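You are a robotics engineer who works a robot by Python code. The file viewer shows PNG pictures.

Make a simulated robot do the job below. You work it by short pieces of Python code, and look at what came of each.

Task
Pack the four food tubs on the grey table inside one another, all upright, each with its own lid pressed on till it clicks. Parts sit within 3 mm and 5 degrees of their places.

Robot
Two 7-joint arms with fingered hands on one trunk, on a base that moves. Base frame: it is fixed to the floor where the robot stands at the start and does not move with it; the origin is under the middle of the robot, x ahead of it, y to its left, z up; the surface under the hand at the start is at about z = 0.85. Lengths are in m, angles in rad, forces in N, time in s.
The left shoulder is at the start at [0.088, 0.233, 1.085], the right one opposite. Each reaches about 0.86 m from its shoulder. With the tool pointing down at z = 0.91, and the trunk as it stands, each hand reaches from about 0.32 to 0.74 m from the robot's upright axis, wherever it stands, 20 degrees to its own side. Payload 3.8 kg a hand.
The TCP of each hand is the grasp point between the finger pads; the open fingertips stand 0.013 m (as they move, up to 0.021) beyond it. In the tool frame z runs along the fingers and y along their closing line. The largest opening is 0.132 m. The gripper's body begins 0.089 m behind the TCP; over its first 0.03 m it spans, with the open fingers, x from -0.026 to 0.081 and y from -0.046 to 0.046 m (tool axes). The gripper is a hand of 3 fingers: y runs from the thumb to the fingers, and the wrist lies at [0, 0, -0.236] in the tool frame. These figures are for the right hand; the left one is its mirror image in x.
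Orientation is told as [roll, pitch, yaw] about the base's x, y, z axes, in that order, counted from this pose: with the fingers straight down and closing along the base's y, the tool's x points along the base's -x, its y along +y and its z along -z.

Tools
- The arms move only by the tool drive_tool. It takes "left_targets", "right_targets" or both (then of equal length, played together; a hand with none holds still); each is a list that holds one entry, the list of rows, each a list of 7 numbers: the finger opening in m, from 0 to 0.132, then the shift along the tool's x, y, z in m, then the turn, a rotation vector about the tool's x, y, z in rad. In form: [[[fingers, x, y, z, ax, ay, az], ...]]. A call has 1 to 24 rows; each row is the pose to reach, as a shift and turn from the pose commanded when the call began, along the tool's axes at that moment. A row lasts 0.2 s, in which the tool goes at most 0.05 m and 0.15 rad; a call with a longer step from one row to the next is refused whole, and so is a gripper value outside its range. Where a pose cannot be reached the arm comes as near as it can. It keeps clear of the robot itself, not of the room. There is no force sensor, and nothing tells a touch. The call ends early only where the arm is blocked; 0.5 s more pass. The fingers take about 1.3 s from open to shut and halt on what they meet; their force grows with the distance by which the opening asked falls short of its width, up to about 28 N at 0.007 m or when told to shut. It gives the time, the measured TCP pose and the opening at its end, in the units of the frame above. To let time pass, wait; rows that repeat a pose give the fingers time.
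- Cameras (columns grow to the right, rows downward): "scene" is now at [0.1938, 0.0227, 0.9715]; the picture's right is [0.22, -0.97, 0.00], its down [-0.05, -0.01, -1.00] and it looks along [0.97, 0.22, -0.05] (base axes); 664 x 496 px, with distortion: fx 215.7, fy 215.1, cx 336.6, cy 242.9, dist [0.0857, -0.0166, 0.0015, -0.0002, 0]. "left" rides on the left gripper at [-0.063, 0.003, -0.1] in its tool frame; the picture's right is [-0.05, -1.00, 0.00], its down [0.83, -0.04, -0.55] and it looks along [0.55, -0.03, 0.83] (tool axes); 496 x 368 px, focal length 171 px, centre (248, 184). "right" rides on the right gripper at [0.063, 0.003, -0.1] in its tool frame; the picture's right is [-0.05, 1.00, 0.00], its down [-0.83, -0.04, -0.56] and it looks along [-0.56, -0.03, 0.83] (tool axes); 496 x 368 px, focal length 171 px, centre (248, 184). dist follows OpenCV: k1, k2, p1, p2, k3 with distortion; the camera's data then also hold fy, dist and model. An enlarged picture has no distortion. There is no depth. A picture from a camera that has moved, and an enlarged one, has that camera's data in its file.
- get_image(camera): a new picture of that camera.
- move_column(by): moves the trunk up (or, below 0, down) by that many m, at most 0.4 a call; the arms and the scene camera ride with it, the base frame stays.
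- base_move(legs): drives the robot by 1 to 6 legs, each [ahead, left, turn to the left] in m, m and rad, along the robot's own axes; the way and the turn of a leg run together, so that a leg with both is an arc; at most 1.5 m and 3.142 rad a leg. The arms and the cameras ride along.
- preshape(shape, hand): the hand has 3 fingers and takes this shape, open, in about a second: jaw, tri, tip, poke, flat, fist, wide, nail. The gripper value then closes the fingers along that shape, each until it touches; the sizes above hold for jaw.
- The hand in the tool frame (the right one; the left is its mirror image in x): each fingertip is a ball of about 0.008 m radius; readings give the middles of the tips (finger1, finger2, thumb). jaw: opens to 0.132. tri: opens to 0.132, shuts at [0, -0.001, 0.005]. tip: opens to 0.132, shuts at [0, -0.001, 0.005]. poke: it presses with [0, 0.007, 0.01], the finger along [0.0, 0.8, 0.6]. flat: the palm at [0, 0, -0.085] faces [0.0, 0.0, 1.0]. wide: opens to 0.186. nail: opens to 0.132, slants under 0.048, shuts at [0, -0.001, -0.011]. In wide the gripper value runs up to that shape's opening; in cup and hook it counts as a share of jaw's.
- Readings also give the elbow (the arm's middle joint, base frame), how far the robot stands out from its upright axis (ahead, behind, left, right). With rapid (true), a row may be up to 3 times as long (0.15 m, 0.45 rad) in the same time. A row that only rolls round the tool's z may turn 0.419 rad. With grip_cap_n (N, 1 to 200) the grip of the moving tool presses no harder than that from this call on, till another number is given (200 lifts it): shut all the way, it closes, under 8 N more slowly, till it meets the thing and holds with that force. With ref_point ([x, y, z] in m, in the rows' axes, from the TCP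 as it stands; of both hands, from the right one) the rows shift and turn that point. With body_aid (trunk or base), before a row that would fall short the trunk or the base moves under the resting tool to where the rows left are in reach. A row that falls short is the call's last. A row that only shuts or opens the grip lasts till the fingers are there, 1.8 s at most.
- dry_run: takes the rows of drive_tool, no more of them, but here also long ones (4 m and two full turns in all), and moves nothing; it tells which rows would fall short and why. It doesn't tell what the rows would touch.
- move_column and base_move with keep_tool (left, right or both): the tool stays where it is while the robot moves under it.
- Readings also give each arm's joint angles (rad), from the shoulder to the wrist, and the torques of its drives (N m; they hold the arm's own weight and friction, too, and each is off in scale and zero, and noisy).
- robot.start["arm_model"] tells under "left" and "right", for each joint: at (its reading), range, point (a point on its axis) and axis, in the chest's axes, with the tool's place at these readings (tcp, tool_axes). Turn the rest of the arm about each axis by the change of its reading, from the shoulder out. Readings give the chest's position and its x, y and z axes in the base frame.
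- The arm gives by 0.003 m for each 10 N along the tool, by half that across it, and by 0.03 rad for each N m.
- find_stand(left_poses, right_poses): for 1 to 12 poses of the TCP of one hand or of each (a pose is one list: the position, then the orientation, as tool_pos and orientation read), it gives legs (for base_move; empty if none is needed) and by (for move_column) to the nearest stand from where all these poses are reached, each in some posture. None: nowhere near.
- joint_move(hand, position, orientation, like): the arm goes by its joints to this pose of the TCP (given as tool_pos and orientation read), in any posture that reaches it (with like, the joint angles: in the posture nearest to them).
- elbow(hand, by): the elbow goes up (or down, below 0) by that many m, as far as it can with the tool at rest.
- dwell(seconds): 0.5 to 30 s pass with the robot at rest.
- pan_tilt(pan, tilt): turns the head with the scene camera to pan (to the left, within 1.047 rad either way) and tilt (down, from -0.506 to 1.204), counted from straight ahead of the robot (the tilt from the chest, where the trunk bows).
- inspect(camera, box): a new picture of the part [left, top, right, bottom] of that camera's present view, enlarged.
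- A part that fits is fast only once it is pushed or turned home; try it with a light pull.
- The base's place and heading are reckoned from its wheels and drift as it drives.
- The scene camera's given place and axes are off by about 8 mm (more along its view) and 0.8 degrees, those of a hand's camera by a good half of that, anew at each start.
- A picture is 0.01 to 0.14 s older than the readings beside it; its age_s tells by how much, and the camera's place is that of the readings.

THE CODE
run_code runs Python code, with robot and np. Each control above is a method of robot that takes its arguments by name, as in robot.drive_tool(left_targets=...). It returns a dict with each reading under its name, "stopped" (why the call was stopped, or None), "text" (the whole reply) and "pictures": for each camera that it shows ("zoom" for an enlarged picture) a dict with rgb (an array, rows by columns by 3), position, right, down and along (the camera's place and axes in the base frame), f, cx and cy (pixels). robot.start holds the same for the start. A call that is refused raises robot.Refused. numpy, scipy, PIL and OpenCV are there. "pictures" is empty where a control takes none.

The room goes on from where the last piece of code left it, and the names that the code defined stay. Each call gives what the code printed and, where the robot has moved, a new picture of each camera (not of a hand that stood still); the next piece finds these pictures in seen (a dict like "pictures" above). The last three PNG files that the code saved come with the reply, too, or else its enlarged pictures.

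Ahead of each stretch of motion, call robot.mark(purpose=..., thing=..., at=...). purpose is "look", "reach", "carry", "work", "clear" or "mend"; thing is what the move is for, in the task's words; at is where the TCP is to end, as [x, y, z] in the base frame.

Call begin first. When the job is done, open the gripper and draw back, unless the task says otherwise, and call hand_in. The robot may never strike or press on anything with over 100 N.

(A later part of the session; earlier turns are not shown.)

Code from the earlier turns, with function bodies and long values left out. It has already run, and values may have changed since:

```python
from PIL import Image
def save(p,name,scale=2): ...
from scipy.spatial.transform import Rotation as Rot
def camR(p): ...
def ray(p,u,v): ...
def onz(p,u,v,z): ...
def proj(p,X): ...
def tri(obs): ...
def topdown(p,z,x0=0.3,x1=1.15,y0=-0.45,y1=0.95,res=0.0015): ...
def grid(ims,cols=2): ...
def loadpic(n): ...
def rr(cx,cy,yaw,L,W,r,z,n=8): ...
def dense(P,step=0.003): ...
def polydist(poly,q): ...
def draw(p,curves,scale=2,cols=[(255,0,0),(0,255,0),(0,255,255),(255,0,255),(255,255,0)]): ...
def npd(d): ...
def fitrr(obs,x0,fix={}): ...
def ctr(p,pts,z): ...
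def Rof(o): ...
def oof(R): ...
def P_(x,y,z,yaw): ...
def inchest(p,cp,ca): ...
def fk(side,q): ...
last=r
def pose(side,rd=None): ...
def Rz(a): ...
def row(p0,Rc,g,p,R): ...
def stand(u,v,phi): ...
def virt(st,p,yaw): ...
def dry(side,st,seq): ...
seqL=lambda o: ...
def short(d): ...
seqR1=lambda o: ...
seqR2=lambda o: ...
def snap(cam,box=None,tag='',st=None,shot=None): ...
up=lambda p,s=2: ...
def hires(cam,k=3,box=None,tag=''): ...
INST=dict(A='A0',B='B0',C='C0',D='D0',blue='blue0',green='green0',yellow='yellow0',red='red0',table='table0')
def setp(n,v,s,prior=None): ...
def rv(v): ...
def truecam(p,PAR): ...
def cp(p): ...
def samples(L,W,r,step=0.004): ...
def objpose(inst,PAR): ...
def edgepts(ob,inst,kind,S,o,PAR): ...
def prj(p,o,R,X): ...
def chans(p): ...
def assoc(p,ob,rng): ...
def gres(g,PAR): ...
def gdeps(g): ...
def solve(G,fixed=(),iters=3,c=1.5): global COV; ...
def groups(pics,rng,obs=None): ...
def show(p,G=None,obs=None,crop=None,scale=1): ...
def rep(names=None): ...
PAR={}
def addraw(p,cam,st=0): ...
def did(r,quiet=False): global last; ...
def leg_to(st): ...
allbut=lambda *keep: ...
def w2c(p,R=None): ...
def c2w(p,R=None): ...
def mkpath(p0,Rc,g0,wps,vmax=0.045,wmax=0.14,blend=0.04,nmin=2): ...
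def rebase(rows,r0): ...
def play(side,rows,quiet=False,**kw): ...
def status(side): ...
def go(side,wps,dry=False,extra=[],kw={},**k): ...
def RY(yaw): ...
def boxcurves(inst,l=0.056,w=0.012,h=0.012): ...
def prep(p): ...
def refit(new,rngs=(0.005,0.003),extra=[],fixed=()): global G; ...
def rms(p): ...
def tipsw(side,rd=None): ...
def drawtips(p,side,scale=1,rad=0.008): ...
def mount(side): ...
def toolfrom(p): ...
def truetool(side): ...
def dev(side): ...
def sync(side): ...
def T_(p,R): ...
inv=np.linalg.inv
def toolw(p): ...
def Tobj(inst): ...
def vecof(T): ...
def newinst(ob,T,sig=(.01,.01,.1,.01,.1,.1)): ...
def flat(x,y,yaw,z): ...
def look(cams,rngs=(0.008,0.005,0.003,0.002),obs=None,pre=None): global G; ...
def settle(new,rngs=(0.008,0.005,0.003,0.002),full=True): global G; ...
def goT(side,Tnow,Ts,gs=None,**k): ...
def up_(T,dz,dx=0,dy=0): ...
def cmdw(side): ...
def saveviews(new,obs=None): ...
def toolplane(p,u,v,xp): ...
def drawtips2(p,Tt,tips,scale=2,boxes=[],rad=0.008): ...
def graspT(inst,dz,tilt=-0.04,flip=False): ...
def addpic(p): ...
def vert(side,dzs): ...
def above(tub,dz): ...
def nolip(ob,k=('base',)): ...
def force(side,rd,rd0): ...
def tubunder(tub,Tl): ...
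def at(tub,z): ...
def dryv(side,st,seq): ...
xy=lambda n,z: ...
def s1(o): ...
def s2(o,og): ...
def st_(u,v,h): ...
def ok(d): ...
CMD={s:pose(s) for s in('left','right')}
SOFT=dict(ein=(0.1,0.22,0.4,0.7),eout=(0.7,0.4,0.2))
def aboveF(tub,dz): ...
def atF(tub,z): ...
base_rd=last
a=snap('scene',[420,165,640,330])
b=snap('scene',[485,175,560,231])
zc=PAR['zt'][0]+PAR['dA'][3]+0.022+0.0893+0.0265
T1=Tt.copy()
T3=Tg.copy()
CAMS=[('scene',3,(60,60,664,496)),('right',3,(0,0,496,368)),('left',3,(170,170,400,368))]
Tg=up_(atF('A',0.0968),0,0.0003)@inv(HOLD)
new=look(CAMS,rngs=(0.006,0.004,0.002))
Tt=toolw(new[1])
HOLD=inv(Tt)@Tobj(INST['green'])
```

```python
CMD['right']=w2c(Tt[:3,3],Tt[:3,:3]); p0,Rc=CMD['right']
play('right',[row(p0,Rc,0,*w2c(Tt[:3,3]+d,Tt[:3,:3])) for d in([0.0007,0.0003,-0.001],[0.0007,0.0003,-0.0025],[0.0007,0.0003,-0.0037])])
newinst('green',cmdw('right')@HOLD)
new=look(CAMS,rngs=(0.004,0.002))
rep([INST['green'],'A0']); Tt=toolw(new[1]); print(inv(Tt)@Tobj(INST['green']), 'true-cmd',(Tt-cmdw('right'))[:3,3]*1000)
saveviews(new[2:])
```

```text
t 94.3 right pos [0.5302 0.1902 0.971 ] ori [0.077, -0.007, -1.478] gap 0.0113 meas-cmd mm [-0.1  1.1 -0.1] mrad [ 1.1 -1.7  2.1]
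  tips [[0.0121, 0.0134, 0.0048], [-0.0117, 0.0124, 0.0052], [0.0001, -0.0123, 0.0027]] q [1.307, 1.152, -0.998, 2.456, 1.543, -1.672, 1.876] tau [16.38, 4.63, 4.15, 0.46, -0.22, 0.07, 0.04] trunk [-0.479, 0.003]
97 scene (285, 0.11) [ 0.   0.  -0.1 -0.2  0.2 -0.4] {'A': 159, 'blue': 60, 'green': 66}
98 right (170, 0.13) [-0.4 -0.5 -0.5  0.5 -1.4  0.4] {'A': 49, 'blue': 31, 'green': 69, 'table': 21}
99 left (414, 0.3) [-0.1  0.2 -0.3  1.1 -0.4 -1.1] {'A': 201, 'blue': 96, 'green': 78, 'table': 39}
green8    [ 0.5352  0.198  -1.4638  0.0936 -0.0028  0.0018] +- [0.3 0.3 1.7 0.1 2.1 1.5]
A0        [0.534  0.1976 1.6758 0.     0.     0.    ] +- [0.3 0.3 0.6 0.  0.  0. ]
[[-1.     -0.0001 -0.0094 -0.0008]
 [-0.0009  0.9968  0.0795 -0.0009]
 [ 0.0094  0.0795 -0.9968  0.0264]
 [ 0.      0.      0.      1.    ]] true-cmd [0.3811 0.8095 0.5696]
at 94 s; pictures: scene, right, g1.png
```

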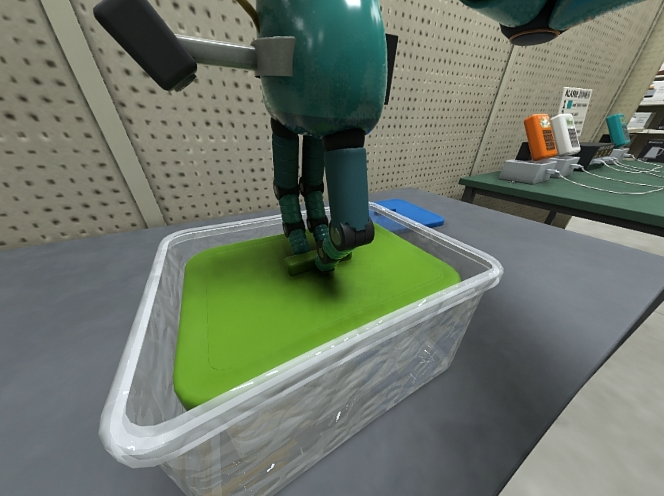

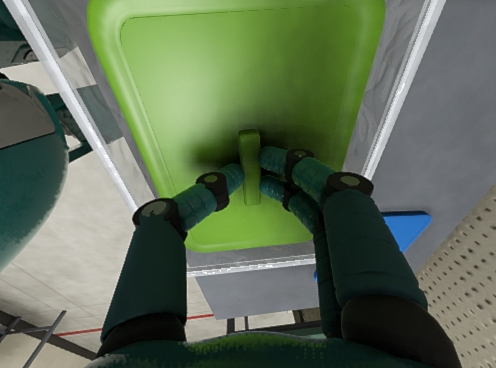

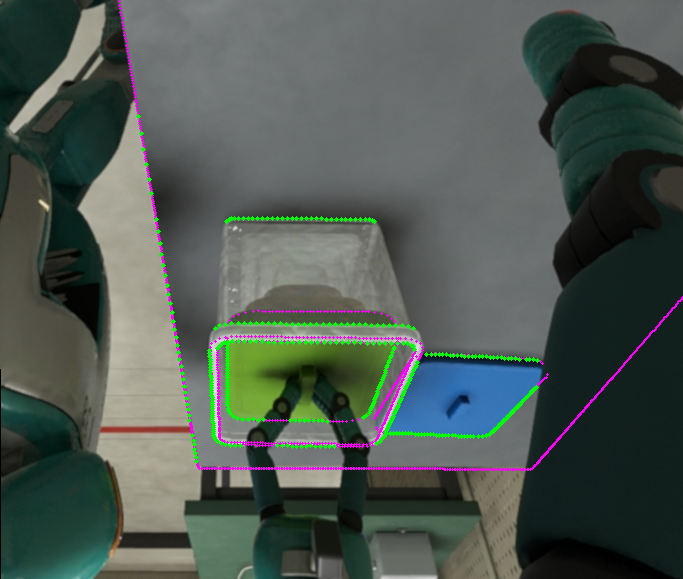

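```python
robot.mark(purpose="clear",thing="second tub in the largest tub",at=list(map(float,w2c(Tt[:3,3]+[0,0,0.06]))))
play('right',[[0.025,0,0,0,0,0,0]])
Tg=graspT('blue0',0.0148,tilt=-0.05,flip=True)
robot.mark(purpose="reach",thing="blue lid of the largest tub",at=list(map(float,w2c(Tg[:3,3]))))
T1=up_(Tt,0.07); T2=up_(Tg,0.145,-0.12,0.11); T3=up_(Tg,0.08)
goT('right',Tt,[T1,T2,T3,up_(Tg,0.018)],vmax=0.044,blend=0.035,ein=(0.3,0.7),eout=(0.7,0.4,0.2))
newinst('green',atF('A',0.0936),(.005,.005,.05,.003,1e-6,1e-6))
new=look([('scene',3,(60,100,664,496)),('right',3,(0,0,496,368)),('left',3,(170,170,400,368))],rngs=(0.005,0.003,0.002))
rep([INST['green'],'A0','blue0','dblue']); Tt=toolw(new[1]); print(inv(Tt)@graspT('blue0',0.0148,-0.05,True),'true-cmd',(Tt-cmdw('right'))[:3,3]*1000)
saveviews(new[:2])
```

```text
t 95.8 right pos [0.5307 0.1893 0.9717] ori [0.075, -0.008, -1.48] gap 0.0265 meas-cmd mm [0.4 0.2 0.6] mrad [-0.1  0.2  0.1]
  tips [[0.0124, 0.0201, 0.0054], [-0.0122, 0.0211, 0.006], [0.0002, -0.0218, 0.0028]] q [1.307, 1.154, -0.997, 2.452, 1.546, -1.67, 1.873] tau [14.07, 5.06, 2.97, 1.38, 0.59, 0.18, 0.07] trunk [-0.479, 0.003]
15 rows; every row is in reach
t 99.2 right pos [ 0.8146 -0.0888  0.8937] ori [0.053, 0.002, -1.572] gap 0.0235 meas-cmd mm [-0.8 -1.5 -2.2] mrad [ 2.  -3.  -1.1]
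  tips [[0.0124, 0.0201, 0.0054], [-0.0122, 0.0211, 0.006], [-0.0003, -0.0205, 0.0043]] q [0.935, 1.497, -0.951, 1.374, 1.613, -1.328, 0.503] tau [14.9, 13.44, 5.07, 0.89, -0.31, 0.08, 0.05] trunk [-0.479, 0.003]
100 scene (307, 0.13) [-0.   0.1 -0.1 -0.1  0.2 -0.4] {'A': 174, 'blue': 46, 'green': 87}
101 right (90, 0.13) [-0.3 -1.4  0.2  1.2  0.8  0.4] {'blue': 83, 'table': 7}
102 left (432, 0.22) [ 0.   0.5 -0.1  1.3 -0.3 -0.8] {'A': 220, 'blue': 83, 'green': 89, 'table': 40}
green9    [ 0.535   0.1981 -1.4628  0.0934  0.      0.    ] +- [0.3 0.3 2.2 0.1 0.  0. ]
A0        [0.534  0.1976 1.6758 0.     0.     0.    ] +- [0.3 0.3 0.6 0.  0.  0. ]
blue0     [ 0.823  -0.0737  1.587   0.      0.      0.    ] +- [0.4 0.4 0.8 0.  0.  0. ]
dblue     [0.2365 0.1875 0.0255 0.    ] +- [0.1 0.1 0.2 0. ]
[[ 1.      0.0018 -0.0026  0.0013]
 [-0.0018  1.     -0.0019  0.0003]
 [ 0.0026  0.0019  1.      0.0156]
 [ 0.      0.      0.      1.    ]] true-cmd [-1.0888 -1.443  -2.433 ]
at 99 s; pictures: scene, right, g1.png, g2.png
```

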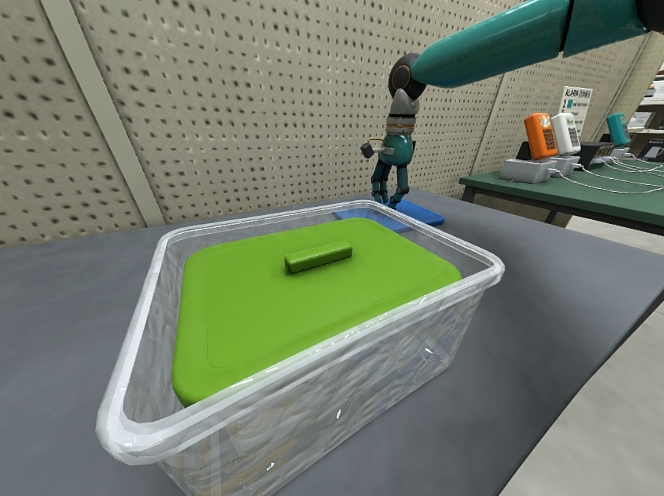

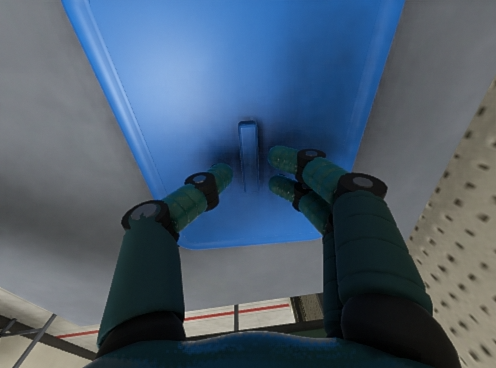

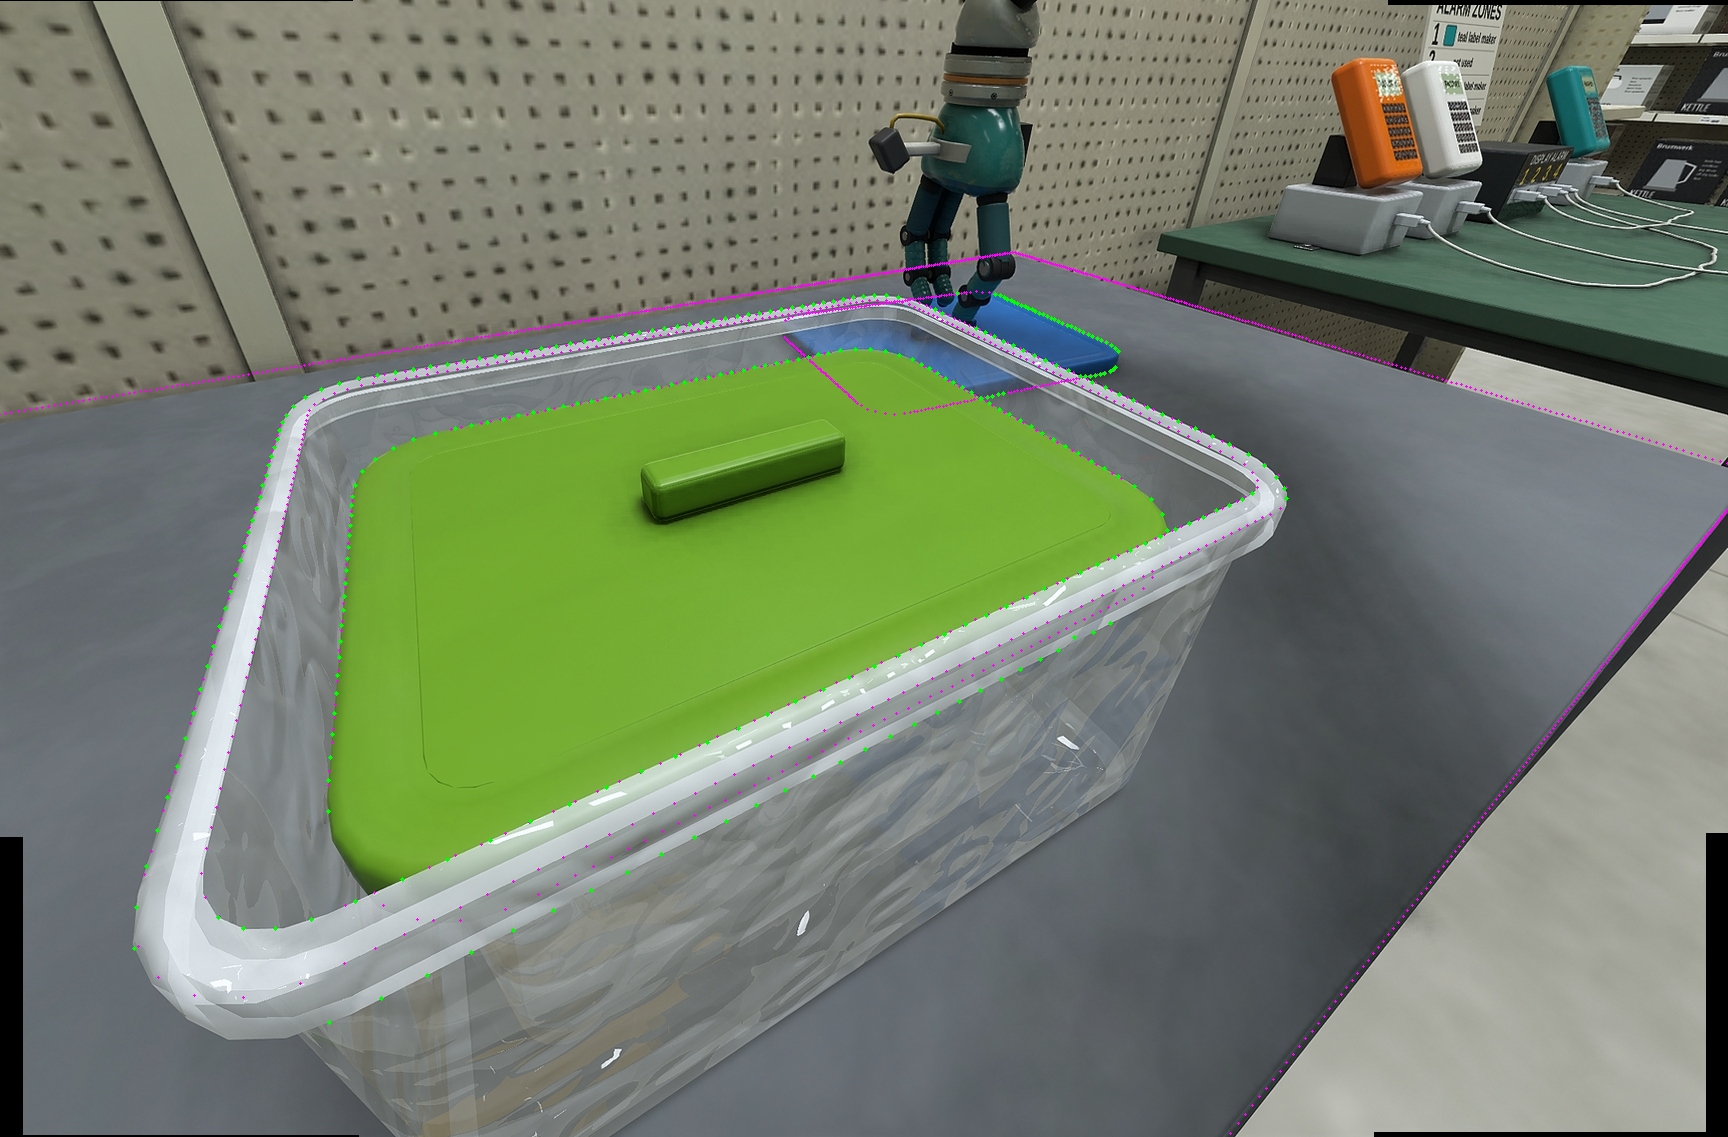

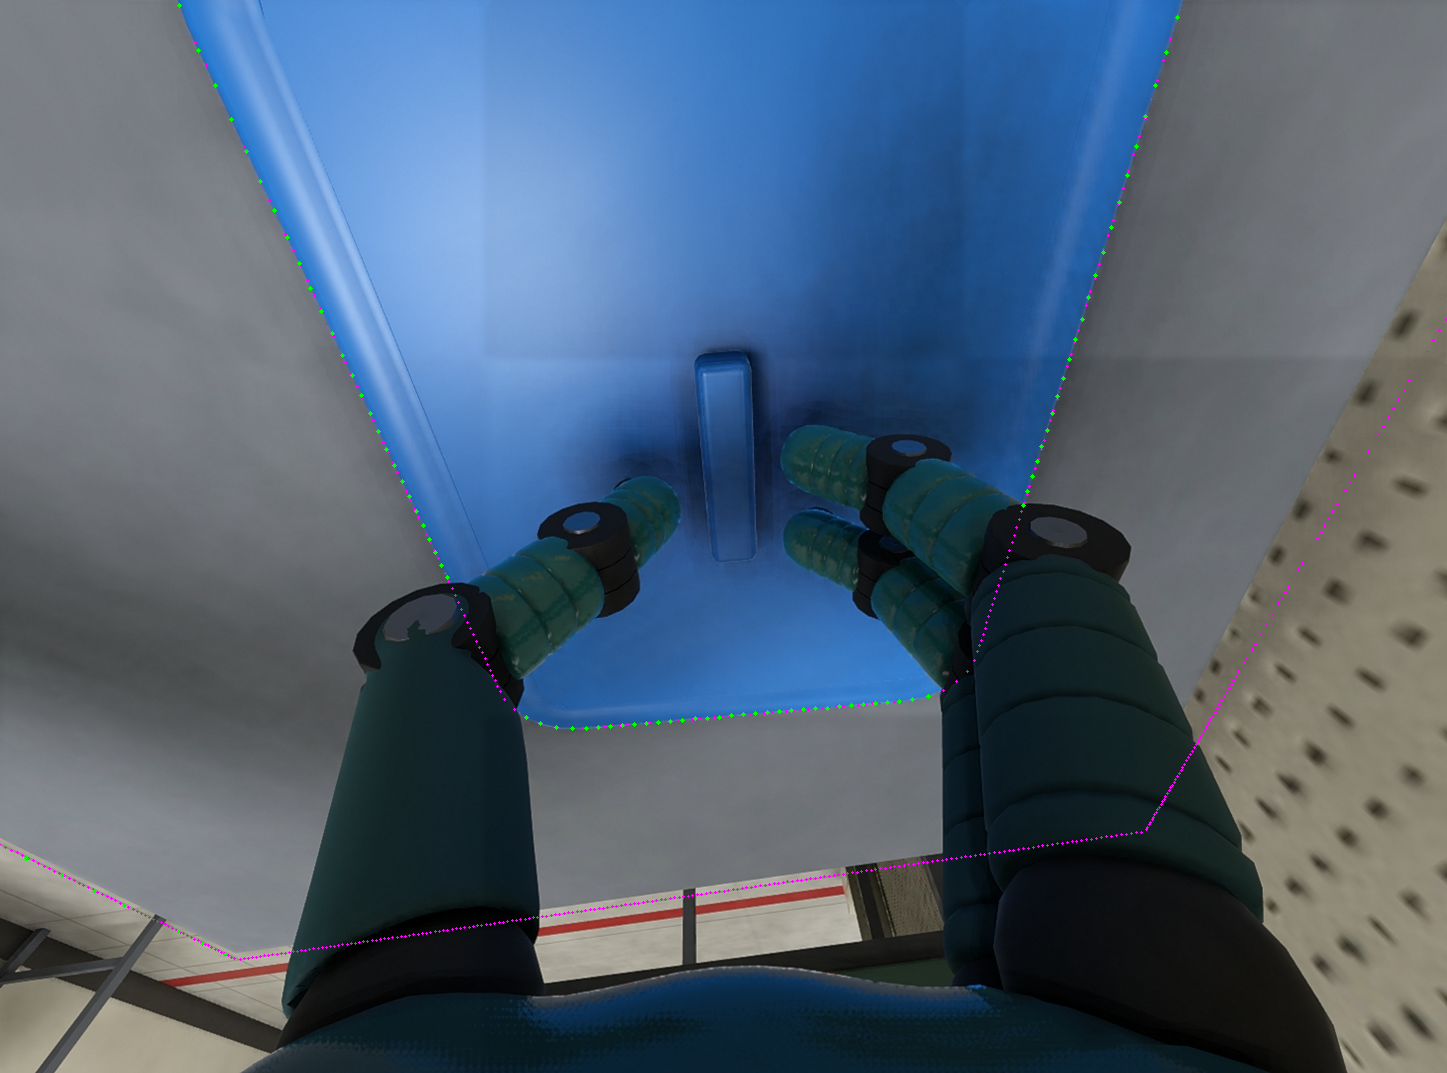

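```python
Tg=graspT('blue0',0.0146,tilt=-0.05,flip=True)@T_([-0.0003,0,0],np.eye(3))
goT('right',Tt,[Tg],vmax=0.008)
new=look([('right',3,(0,0,496,368))],rngs=(0.004,0.002))
Tt=toolw(new[0]); e=inv(Tt)@graspT('blue0',0.0148,-0.05,True); print(e[:3,3],'true-cmd',(Tt-cmdw('right'))[:3,3]*1000)
if e[2,3]<0.0009 and abs(e[1,3])<0.003:
    play('right',[[0,0,0,0,0,0,0]],grip_cap_n=12)
    newinst('blue',Tobj('blue0'),(.005,.005,.05,.0005,.01,.01))
    new=look([('right',3,(0,0,496,368)),('scene',3,(300,150,500,300)),('left',3,(170,170,400,368))],rngs=(0.004,0.002))
    Tt=toolw(new[0]); HOLD=inv(Tt)@Tobj(INST['blue']); print(HOLD,'true-cmd',(Tt-cmdw('right'))[:3,3]*1000)
b=snap('right',[165,110,335,236]); Image.fromarray(up(b)).save('g1.png')
```

```text
4 rows; every row is in reach
t 100.4 right pos [ 0.815  -0.0858  0.8786] ori [0.053, 0.0, -1.572] gap 0.0235 meas-cmd mm [-0.4  1.9  1. ] mrad [-0. -3. -1.]
  tips [[0.0124, 0.0201, 0.0054], [-0.0122, 0.0211, 0.006], [-0.0003, -0.0205, 0.0043]] q [0.92, 1.473, -0.956, 1.36, 1.599, -1.304, 0.504] tau [14.86, 13.43, 4.89, 1.04, -0.18, 0.15, -0.01] trunk [-0.479, 0.003]
103 right (80, 0.21) [-0.2 -1.2 -0.4  2.4  1.8  1.1] {'blue': 76, 'table': 4}
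[ 0.0001 -0.0002  0.0009] true-cmd [0.158  0.1227 1.0995]
t 101.7 right pos [ 0.8149 -0.0859  0.8785] ori [0.053, 0.002, -1.572] gap 0.0096 meas-cmd mm [-0.5  1.8  0.9] mrad [ 2. -3. -1.]
  tips [[0.0122, 0.0127, 0.0055], [-0.0124, 0.0125, 0.0055], [0.0005, -0.0123, 0.0045]] q [0.92, 1.475, -0.956, 1.36, 1.599, -1.304, 0.504] tau [15.33, 12.79, 4.74, 0.98, -0.22, -0.02, 0.05] trunk [-0.479, 0.003]
104 right (78, 0.07) [ 0.9 -0.8  0.4  1.5  1.5  0.2] {'blue': 75, 'table': 3}
105 scene (168, 0.14) [ 0.1  0.   0.1 -0.1  0.3 -0.2] {'A': 75, 'blue': 44, 'green': 49}
106 left (430, 0.22) [ 0.1  0.5 -0.1  1.5  0.   0.1] {'A': 220, 'blue': 81, 'green': 89, 'table': 40}
[[ 0.9999  0.0124  0.0009 -0.001 ]
 [ 0.0123 -0.9986  0.051  -0.0009]
 [ 0.0015 -0.0509 -0.9987  0.0268]
 [ 0.      0.      0.      1.    ]] true-cmd [ 1.0475 -0.8143  0.7063]
at 102 s; pictures: scene, right, g1.png
```

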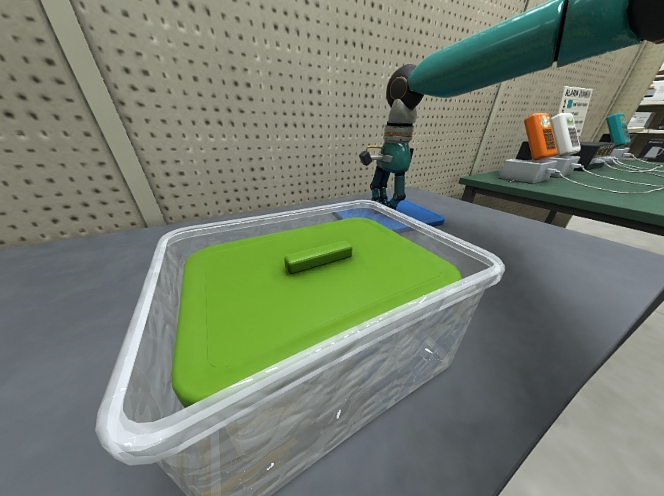

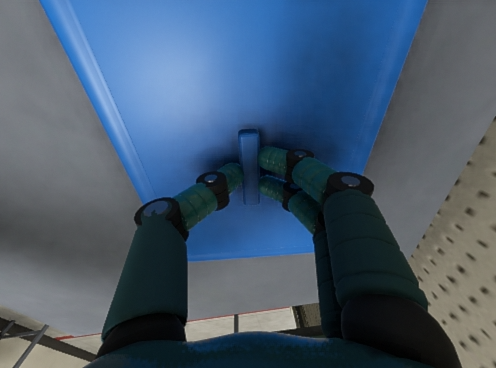

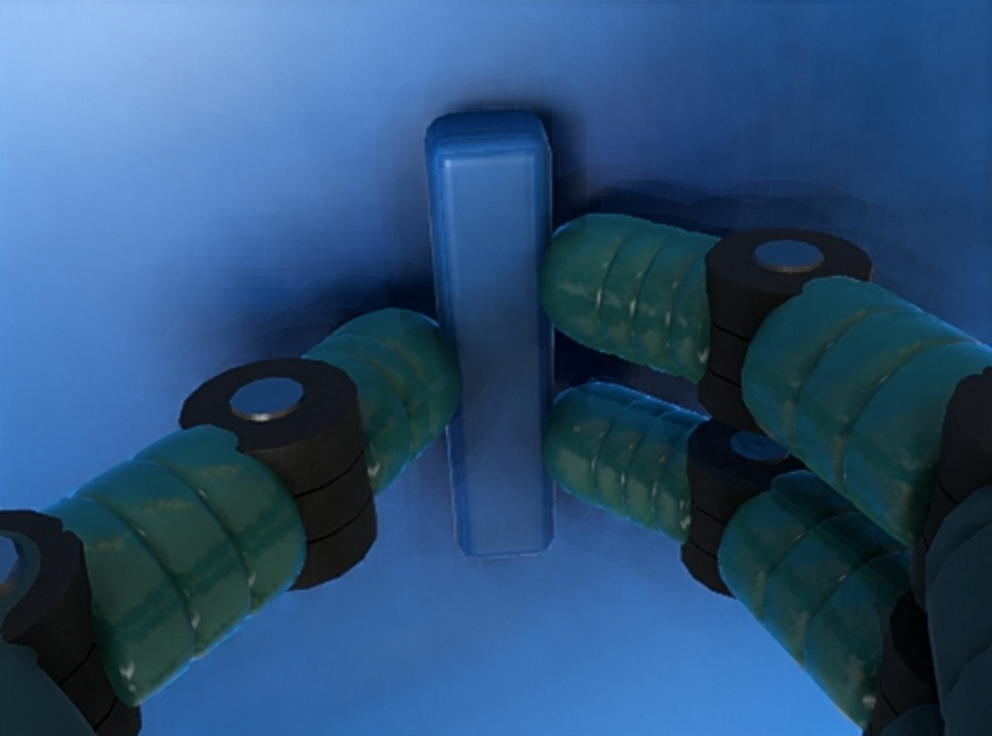

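```python
Tg=above('A',0.011)@inv(HOLD)
robot.mark(purpose="carry",thing="blue lid onto the largest tub",at=list(map(float,w2c(Tg[:3,3]-[0,0,0.018]))))
T1=up_(Tt,0.10); T2=up_(Tt,0.168,-0.055,0.05); T3=up_(Tg,0.036)
goT('right',Tt,[T1,T2,T3,Tg],vmax=0.036,blend=0.03,**SOFT)
Tt=cmdw('right'); newinst('blue',Tt@HOLD); INST['green']=None
new=look(CAMS,rngs=(0.006,0.004,0.002))
rep([INST['blue'],'A0','dblue']); Tt=toolw(new[1]); HOLD=inv(Tt)@Tobj(INST['blue']); print(HOLD, 'true-cmd',(Tt-cmdw('right'))[:3,3]*1000)
saveviews([new[0],new[2]])
```

```text
20 rows; every row is in reach
t 106.2 right pos [0.53   0.1907 1.0124] ori [0.05, -0.007, -1.475] gap 0.0097 meas-cmd mm [-0.2  1.2  0.4] mrad [-7.9  0.2 -5.1]
  tips [[0.0122, 0.0127, 0.0055], [-0.0125, 0.0116, 0.0053], [0.0005, -0.0123, 0.0045]] q [1.384, 1.171, -0.935, 2.409, 1.7, -1.702, 1.845] tau [15.64, 5.52, 3.92, 0.18, -0.32, 0.05, 0.03] trunk [-0.479, 0.003]
107 scene (157, 0.1) [-0.1  0.2  0.   0.  -0.  -0.3] {'A': 27, 'blue': 130}
108 right (81, 0.22) [ 0.1 -0.7  0.5 -0.9 -0.3  0.8] {'blue': 67, 'table': 14}
109 left (231, 0.2) [-0.3  0.8 -0.   1.5  0.4  0.1] {'A': 52, 'blue': 139, 'table': 40}
blue2     [0.5344 0.2008 1.6667 0.1344 0.0021 0.0113] +- [0.3 0.4 1.2 0.2 1.  0.9]
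A0        [0.534  0.1975 1.6757 0.     0.     0.    ] +- [0.3 0.3 0.6 0.  0.  0. ]
dblue     [0.2366 0.1875 0.0256 0.    ] +- [0.1 0.1 0.2 0. ]
[[ 0.9999  0.0154  0.0049  0.0001]
 [ 0.0152 -0.9986  0.0505 -0.001 ]
 [ 0.0057 -0.0504 -0.9987  0.0268]
 [ 0.      0.      0.      1.    ]] true-cmd [0.6774 2.3466 0.857 ]
at 106 s; pictures: scene, right, g1.png, g2.png
```

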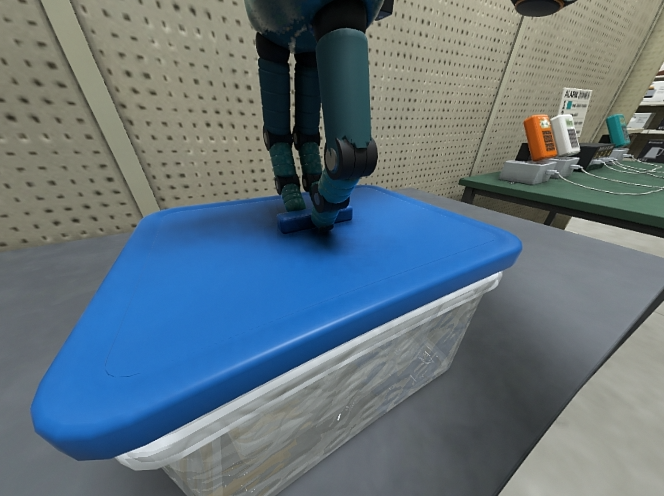

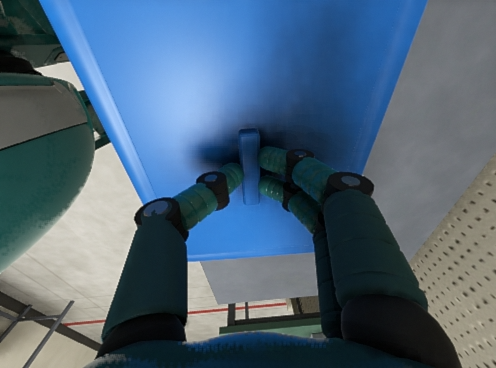

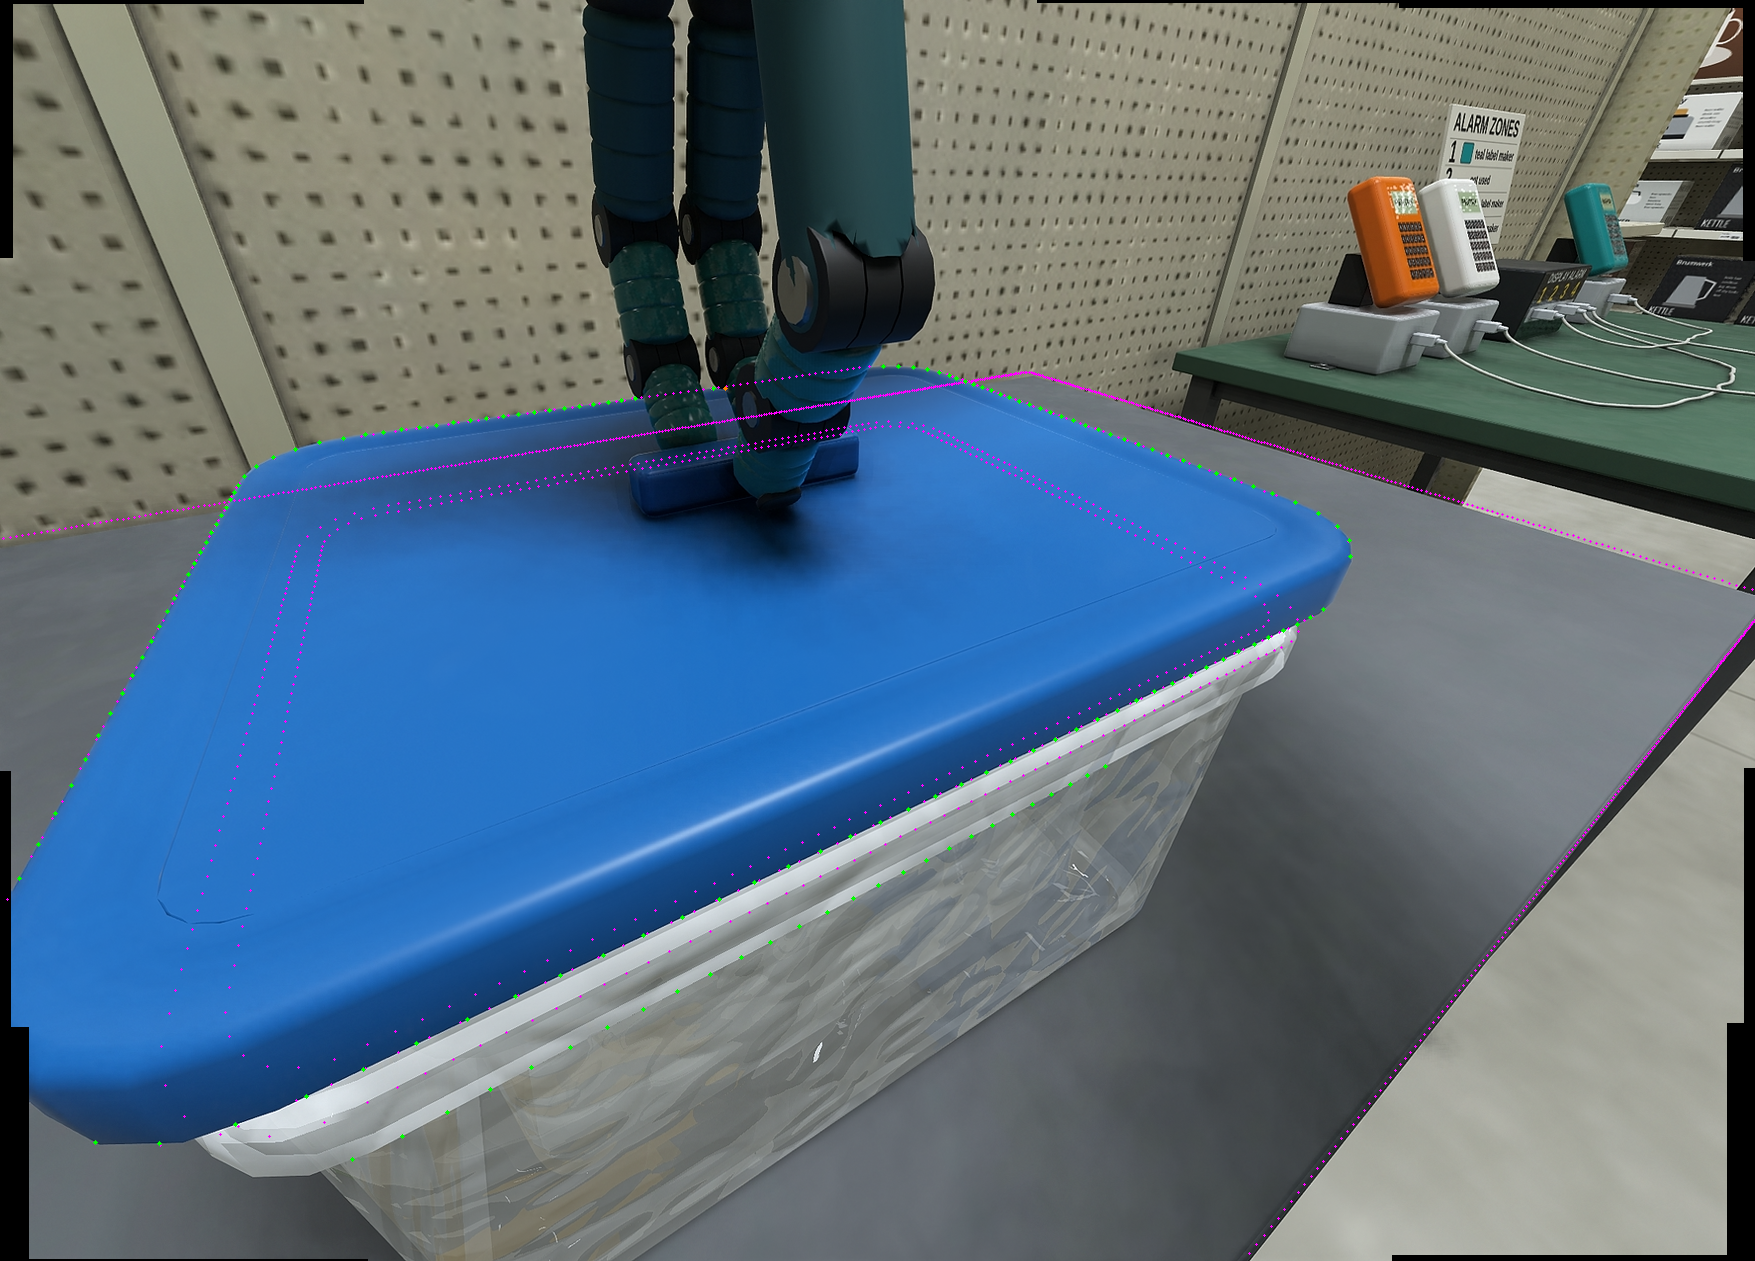

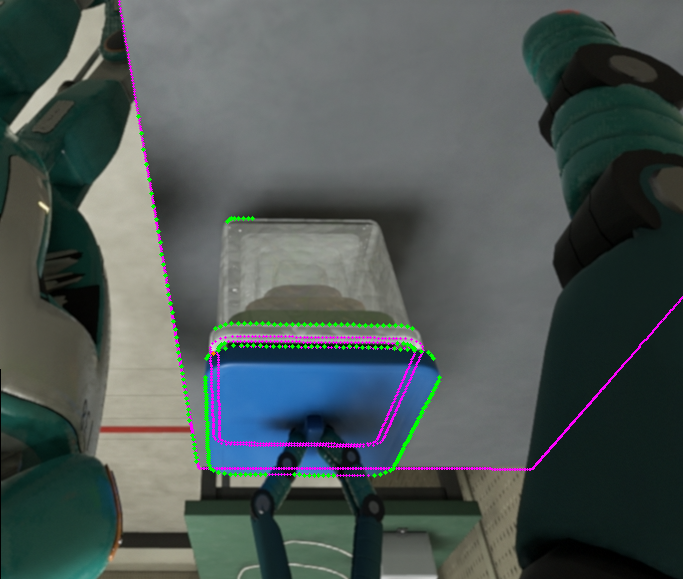

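```python
Tg=above('A',0.002)@inv(HOLD); Tc=Tt.copy(); Tc[:2,3]=0.7*Tt[:2,3]+0.3*cmdw('right')[:2,3]
goT('right',Tc,[Tg],vmax=0.005,ein=(0.7,),eout=(0.6,))
Tt=cmdw('right'); newinst('blue',Tt@HOLD)
CAMS=[('scene',3,(0,120,600,496)),('right',3,(0,0,496,368)),('left',4,(200,190,380,368))]
new=look(CAMS,rngs=(0.005,0.003,0.002))
rep([INST['blue'],'A0','dblue']); Tt=toolw(new[1]); HOLD=inv(Tt)@Tobj(INST['blue']); print(HOLD, 'true-cmd',(Tt-cmdw('right'))[:3,3]*1000)
saveviews([new[0],new[2]])
```

```text
3 rows; every row is in reach
t 107.2 right pos [0.5293 0.1887 1.0025] ori [0.051, 0.011, -1.461] gap 0.0097 meas-cmd mm [-1.1  0.4 -0.5] mrad [6.1 0.1 5.9]
  tips [[0.0122, 0.0127, 0.0055], [-0.0125, 0.0116, 0.0053], [0.0005, -0.0123, 0.0045]] q [1.351, 1.187, -0.937, 2.429, 1.667, -1.674, 1.826] tau [16.68, 5.06, 3.65, 0.41, -0.24, -0.16, 0.07] trunk [-0.479, 0.003]
110 scene (157, 0.07) [ 0.   0.1  0.1 -0.  -0.  -0.1] {'A': 27, 'blue': 130}
111 right (84, 0.16) [-0.7 -0.8  0.1 -0.2 -0.3  0.2] {'blue': 69, 'table': 15}
112 left (222, 0.12) [-0.4  0.4  0.1  0.8  0.6  0.3] {'A': 41, 'blue': 141, 'table': 40}
blue3     [ 0.5336  0.1982  1.6826  0.1249  0.0011 -0.007 ] +- [0.3 0.4 1.1 0.2 1.  0.9]
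A0        [0.534  0.1975 1.6756 0.     0.     0.    ] +- [0.3 0.3 0.6 0.  0.  0. ]
dblue     [0.2366 0.1875 0.0256 0.    ] +- [0.1 0.1 0.2 0. ]
[[ 0.9999  0.0146  0.0031 -0.0003]
 [ 0.0144 -0.9986  0.0511 -0.001 ]
 [ 0.0039 -0.0511 -0.9987  0.0269]
 [ 0.      0.      0.      1.    ]] true-cmd [-0.4133  0.9809  0.3901]
at 107 s; pictures: scene, right, g1.png, g2.png
```

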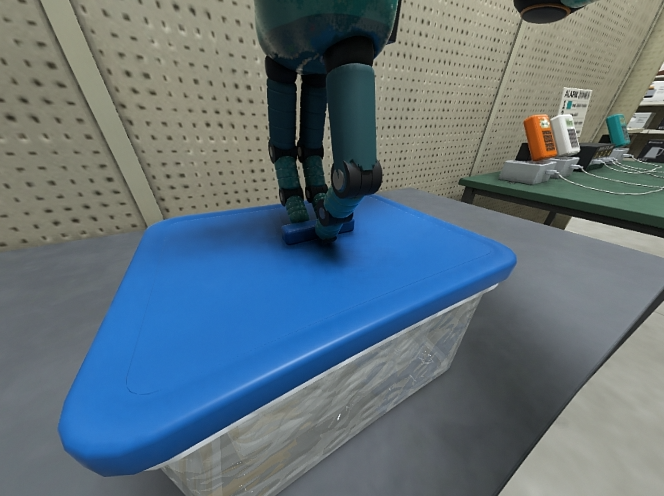

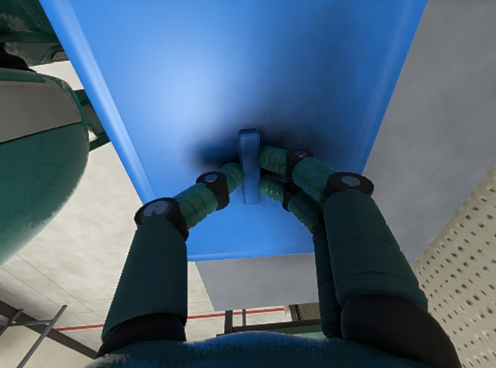

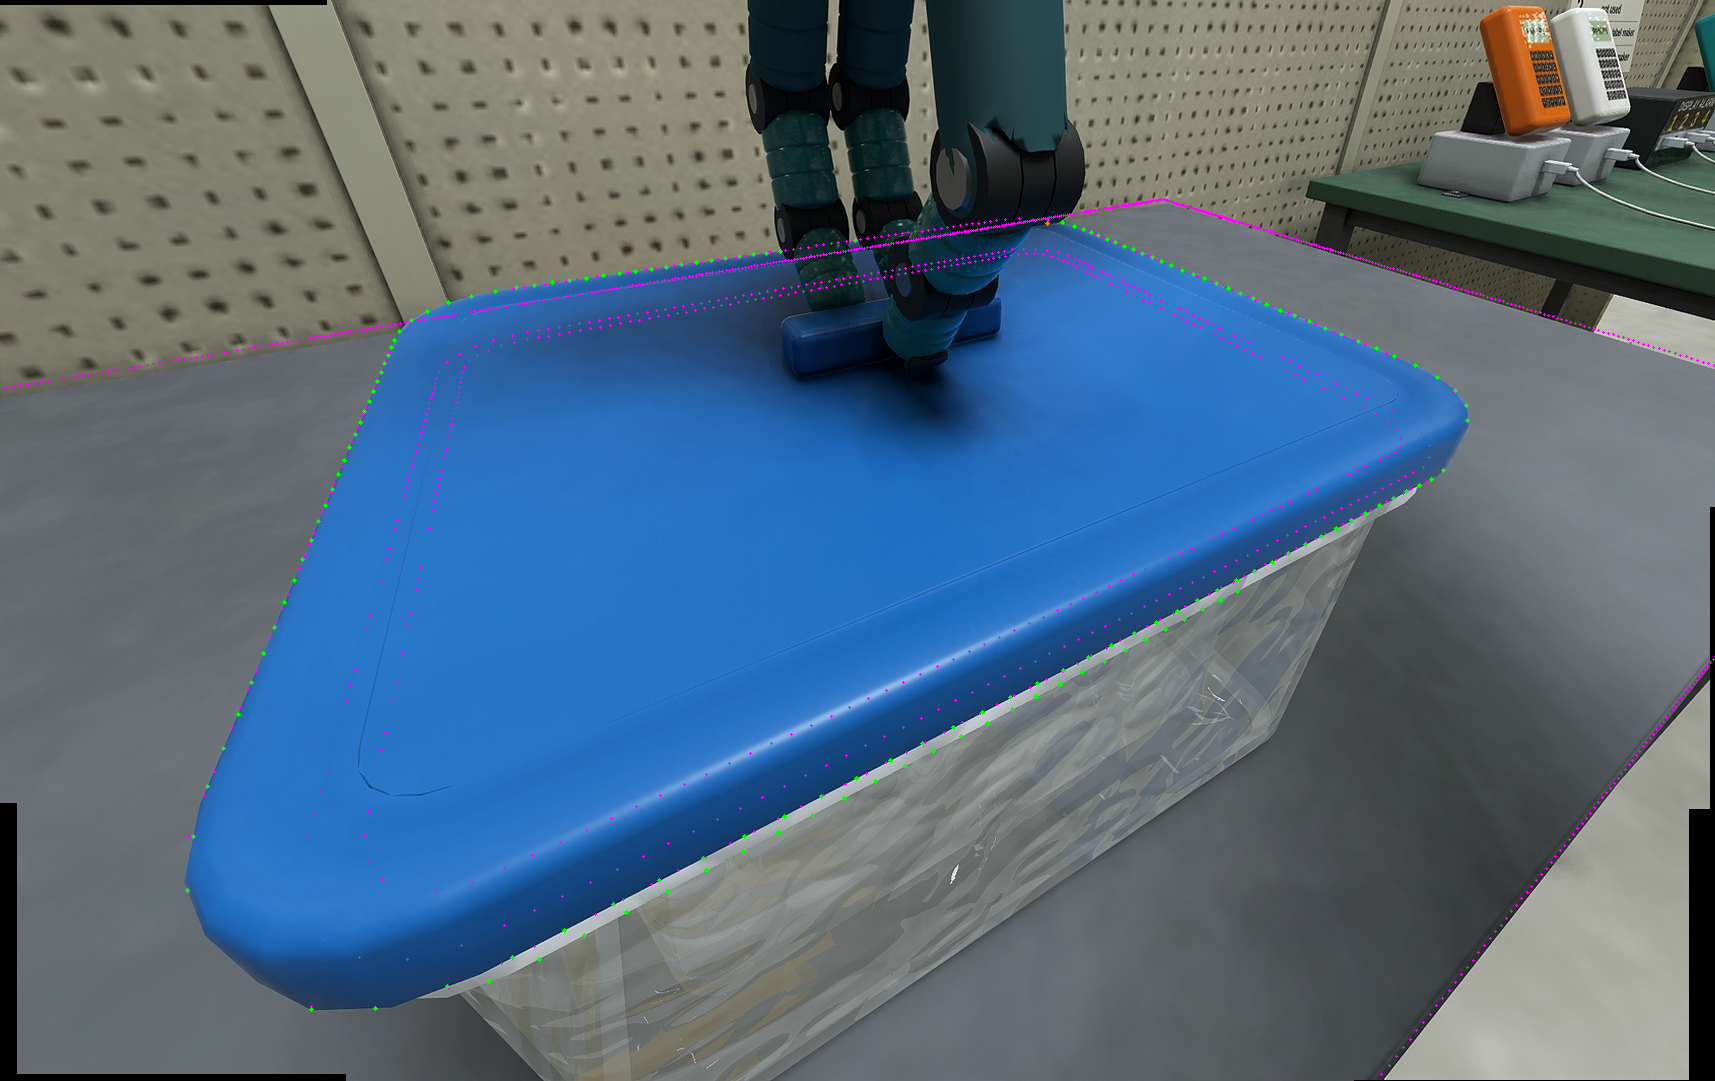

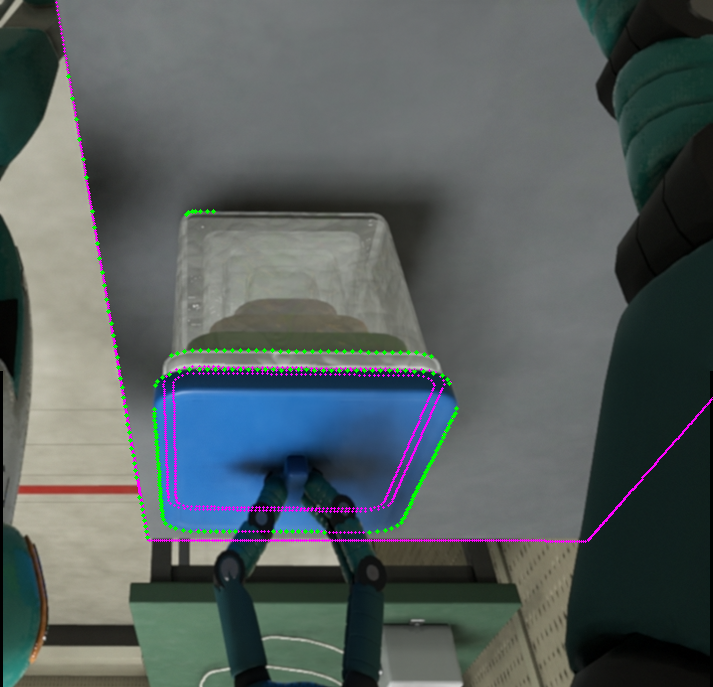

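```python
Tg=above('A',-0.0073)@inv(HOLD)
robot.mark(purpose="work",thing="press the blue lid onto the largest tub",at=list(map(float,w2c(Tg[:3,3]))))
Tc=Tt.copy(); Tc[:2,3]=0.7*Tt[:2,3]+0.3*cmdw('right')[:2,3]
Rg=Tt[:3,:3]@rv(0.55*Rot.from_matrix(Tt[:3,:3].T@Tg[:3,:3]).as_rotvec())
CMD['right']=w2c(Tc[:3,3],Tc[:3,:3]); p0,Rc=CMD['right']; base_rd=last
play('right',[row(p0,Rc,0,*w2c(up_(Tg,dz)[:3,3],Rg)) for dz in(0.008,0.005,0.0015,-0.002)])
newinst('blue',above('A',-0.006))
new=look(CAMS,rngs=(0.006,0.004,0.002),pre=nolip('A',('base',)))
rep([INST['blue'],'A0','dA']); Tt=toolw(new[1]); print(inv(Tt)@Tobj(INST['blue']), 'true-cmd',(Tt-cmdw('right'))[:3,3]*1000); print(force('right',last,base_rd))
saveviews([new[0],new[2]])
```

```text
t 108.3 right pos [0.5292 0.1884 0.9941] ori [0.055, 0.011, -1.461] gap 0.0106 meas-cmd mm [-1.2 -0.4  2.4] mrad [ 5.1 -3.8  3.6]
  tips [[0.0122, 0.0127, 0.0055], [-0.0121, 0.0131, 0.0047], [0.0005, -0.0123, 0.0045]] q [1.33, 1.182, -0.953, 2.435, 1.634, -1.665, 1.826] tau [11.33, 3.54, 1.84, 0.33, -0.52, 0.4, 0.14] trunk [-0.479, 0.003]
113 scene (128, 0.06) [-0.1 -0.1  0.2  0.  -0.1 -0. ] {'blue': 128}
114 right (82, 0.13) [-0.7 -0.8 -0.3  0.1 -0.2  0.1] {'blue': 67, 'table': 15}
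115 left (186, 0.14) [ 0.1 -0.3  0.6  0.8  0.5  0.3] {'A': 6, 'blue': 139, 'table': 41}
blue4     [ 0.5334  0.1982  1.6827  0.117  -0.0003  0.0011] +- [0.4 0.4 1.1 0.3 1.1 1. ]
A0        [0.534  0.1975 1.6756 0.     0.     0.    ] +- [0.3 0.3 0.6 0.  0.  0. ]
dA        [0.2289 0.1785 0.0208 0.1225] +- [0.1 0.1 0.1 0.1]
[[ 0.9998  0.0145  0.0114 -0.0006]
 [ 0.0139 -0.9985  0.0524 -0.0008]
 [ 0.0121 -0.0522 -0.9986  0.0262]
 [ 0.      0.      0.      1.    ]] true-cmd [-0.8986  0.7744  3.1113]
(array([-0.9744, -3.5656, 16.3199]), np.float64(13.89054498641819))
at 108 s; pictures: scene, right, g1.png, g2.png
```

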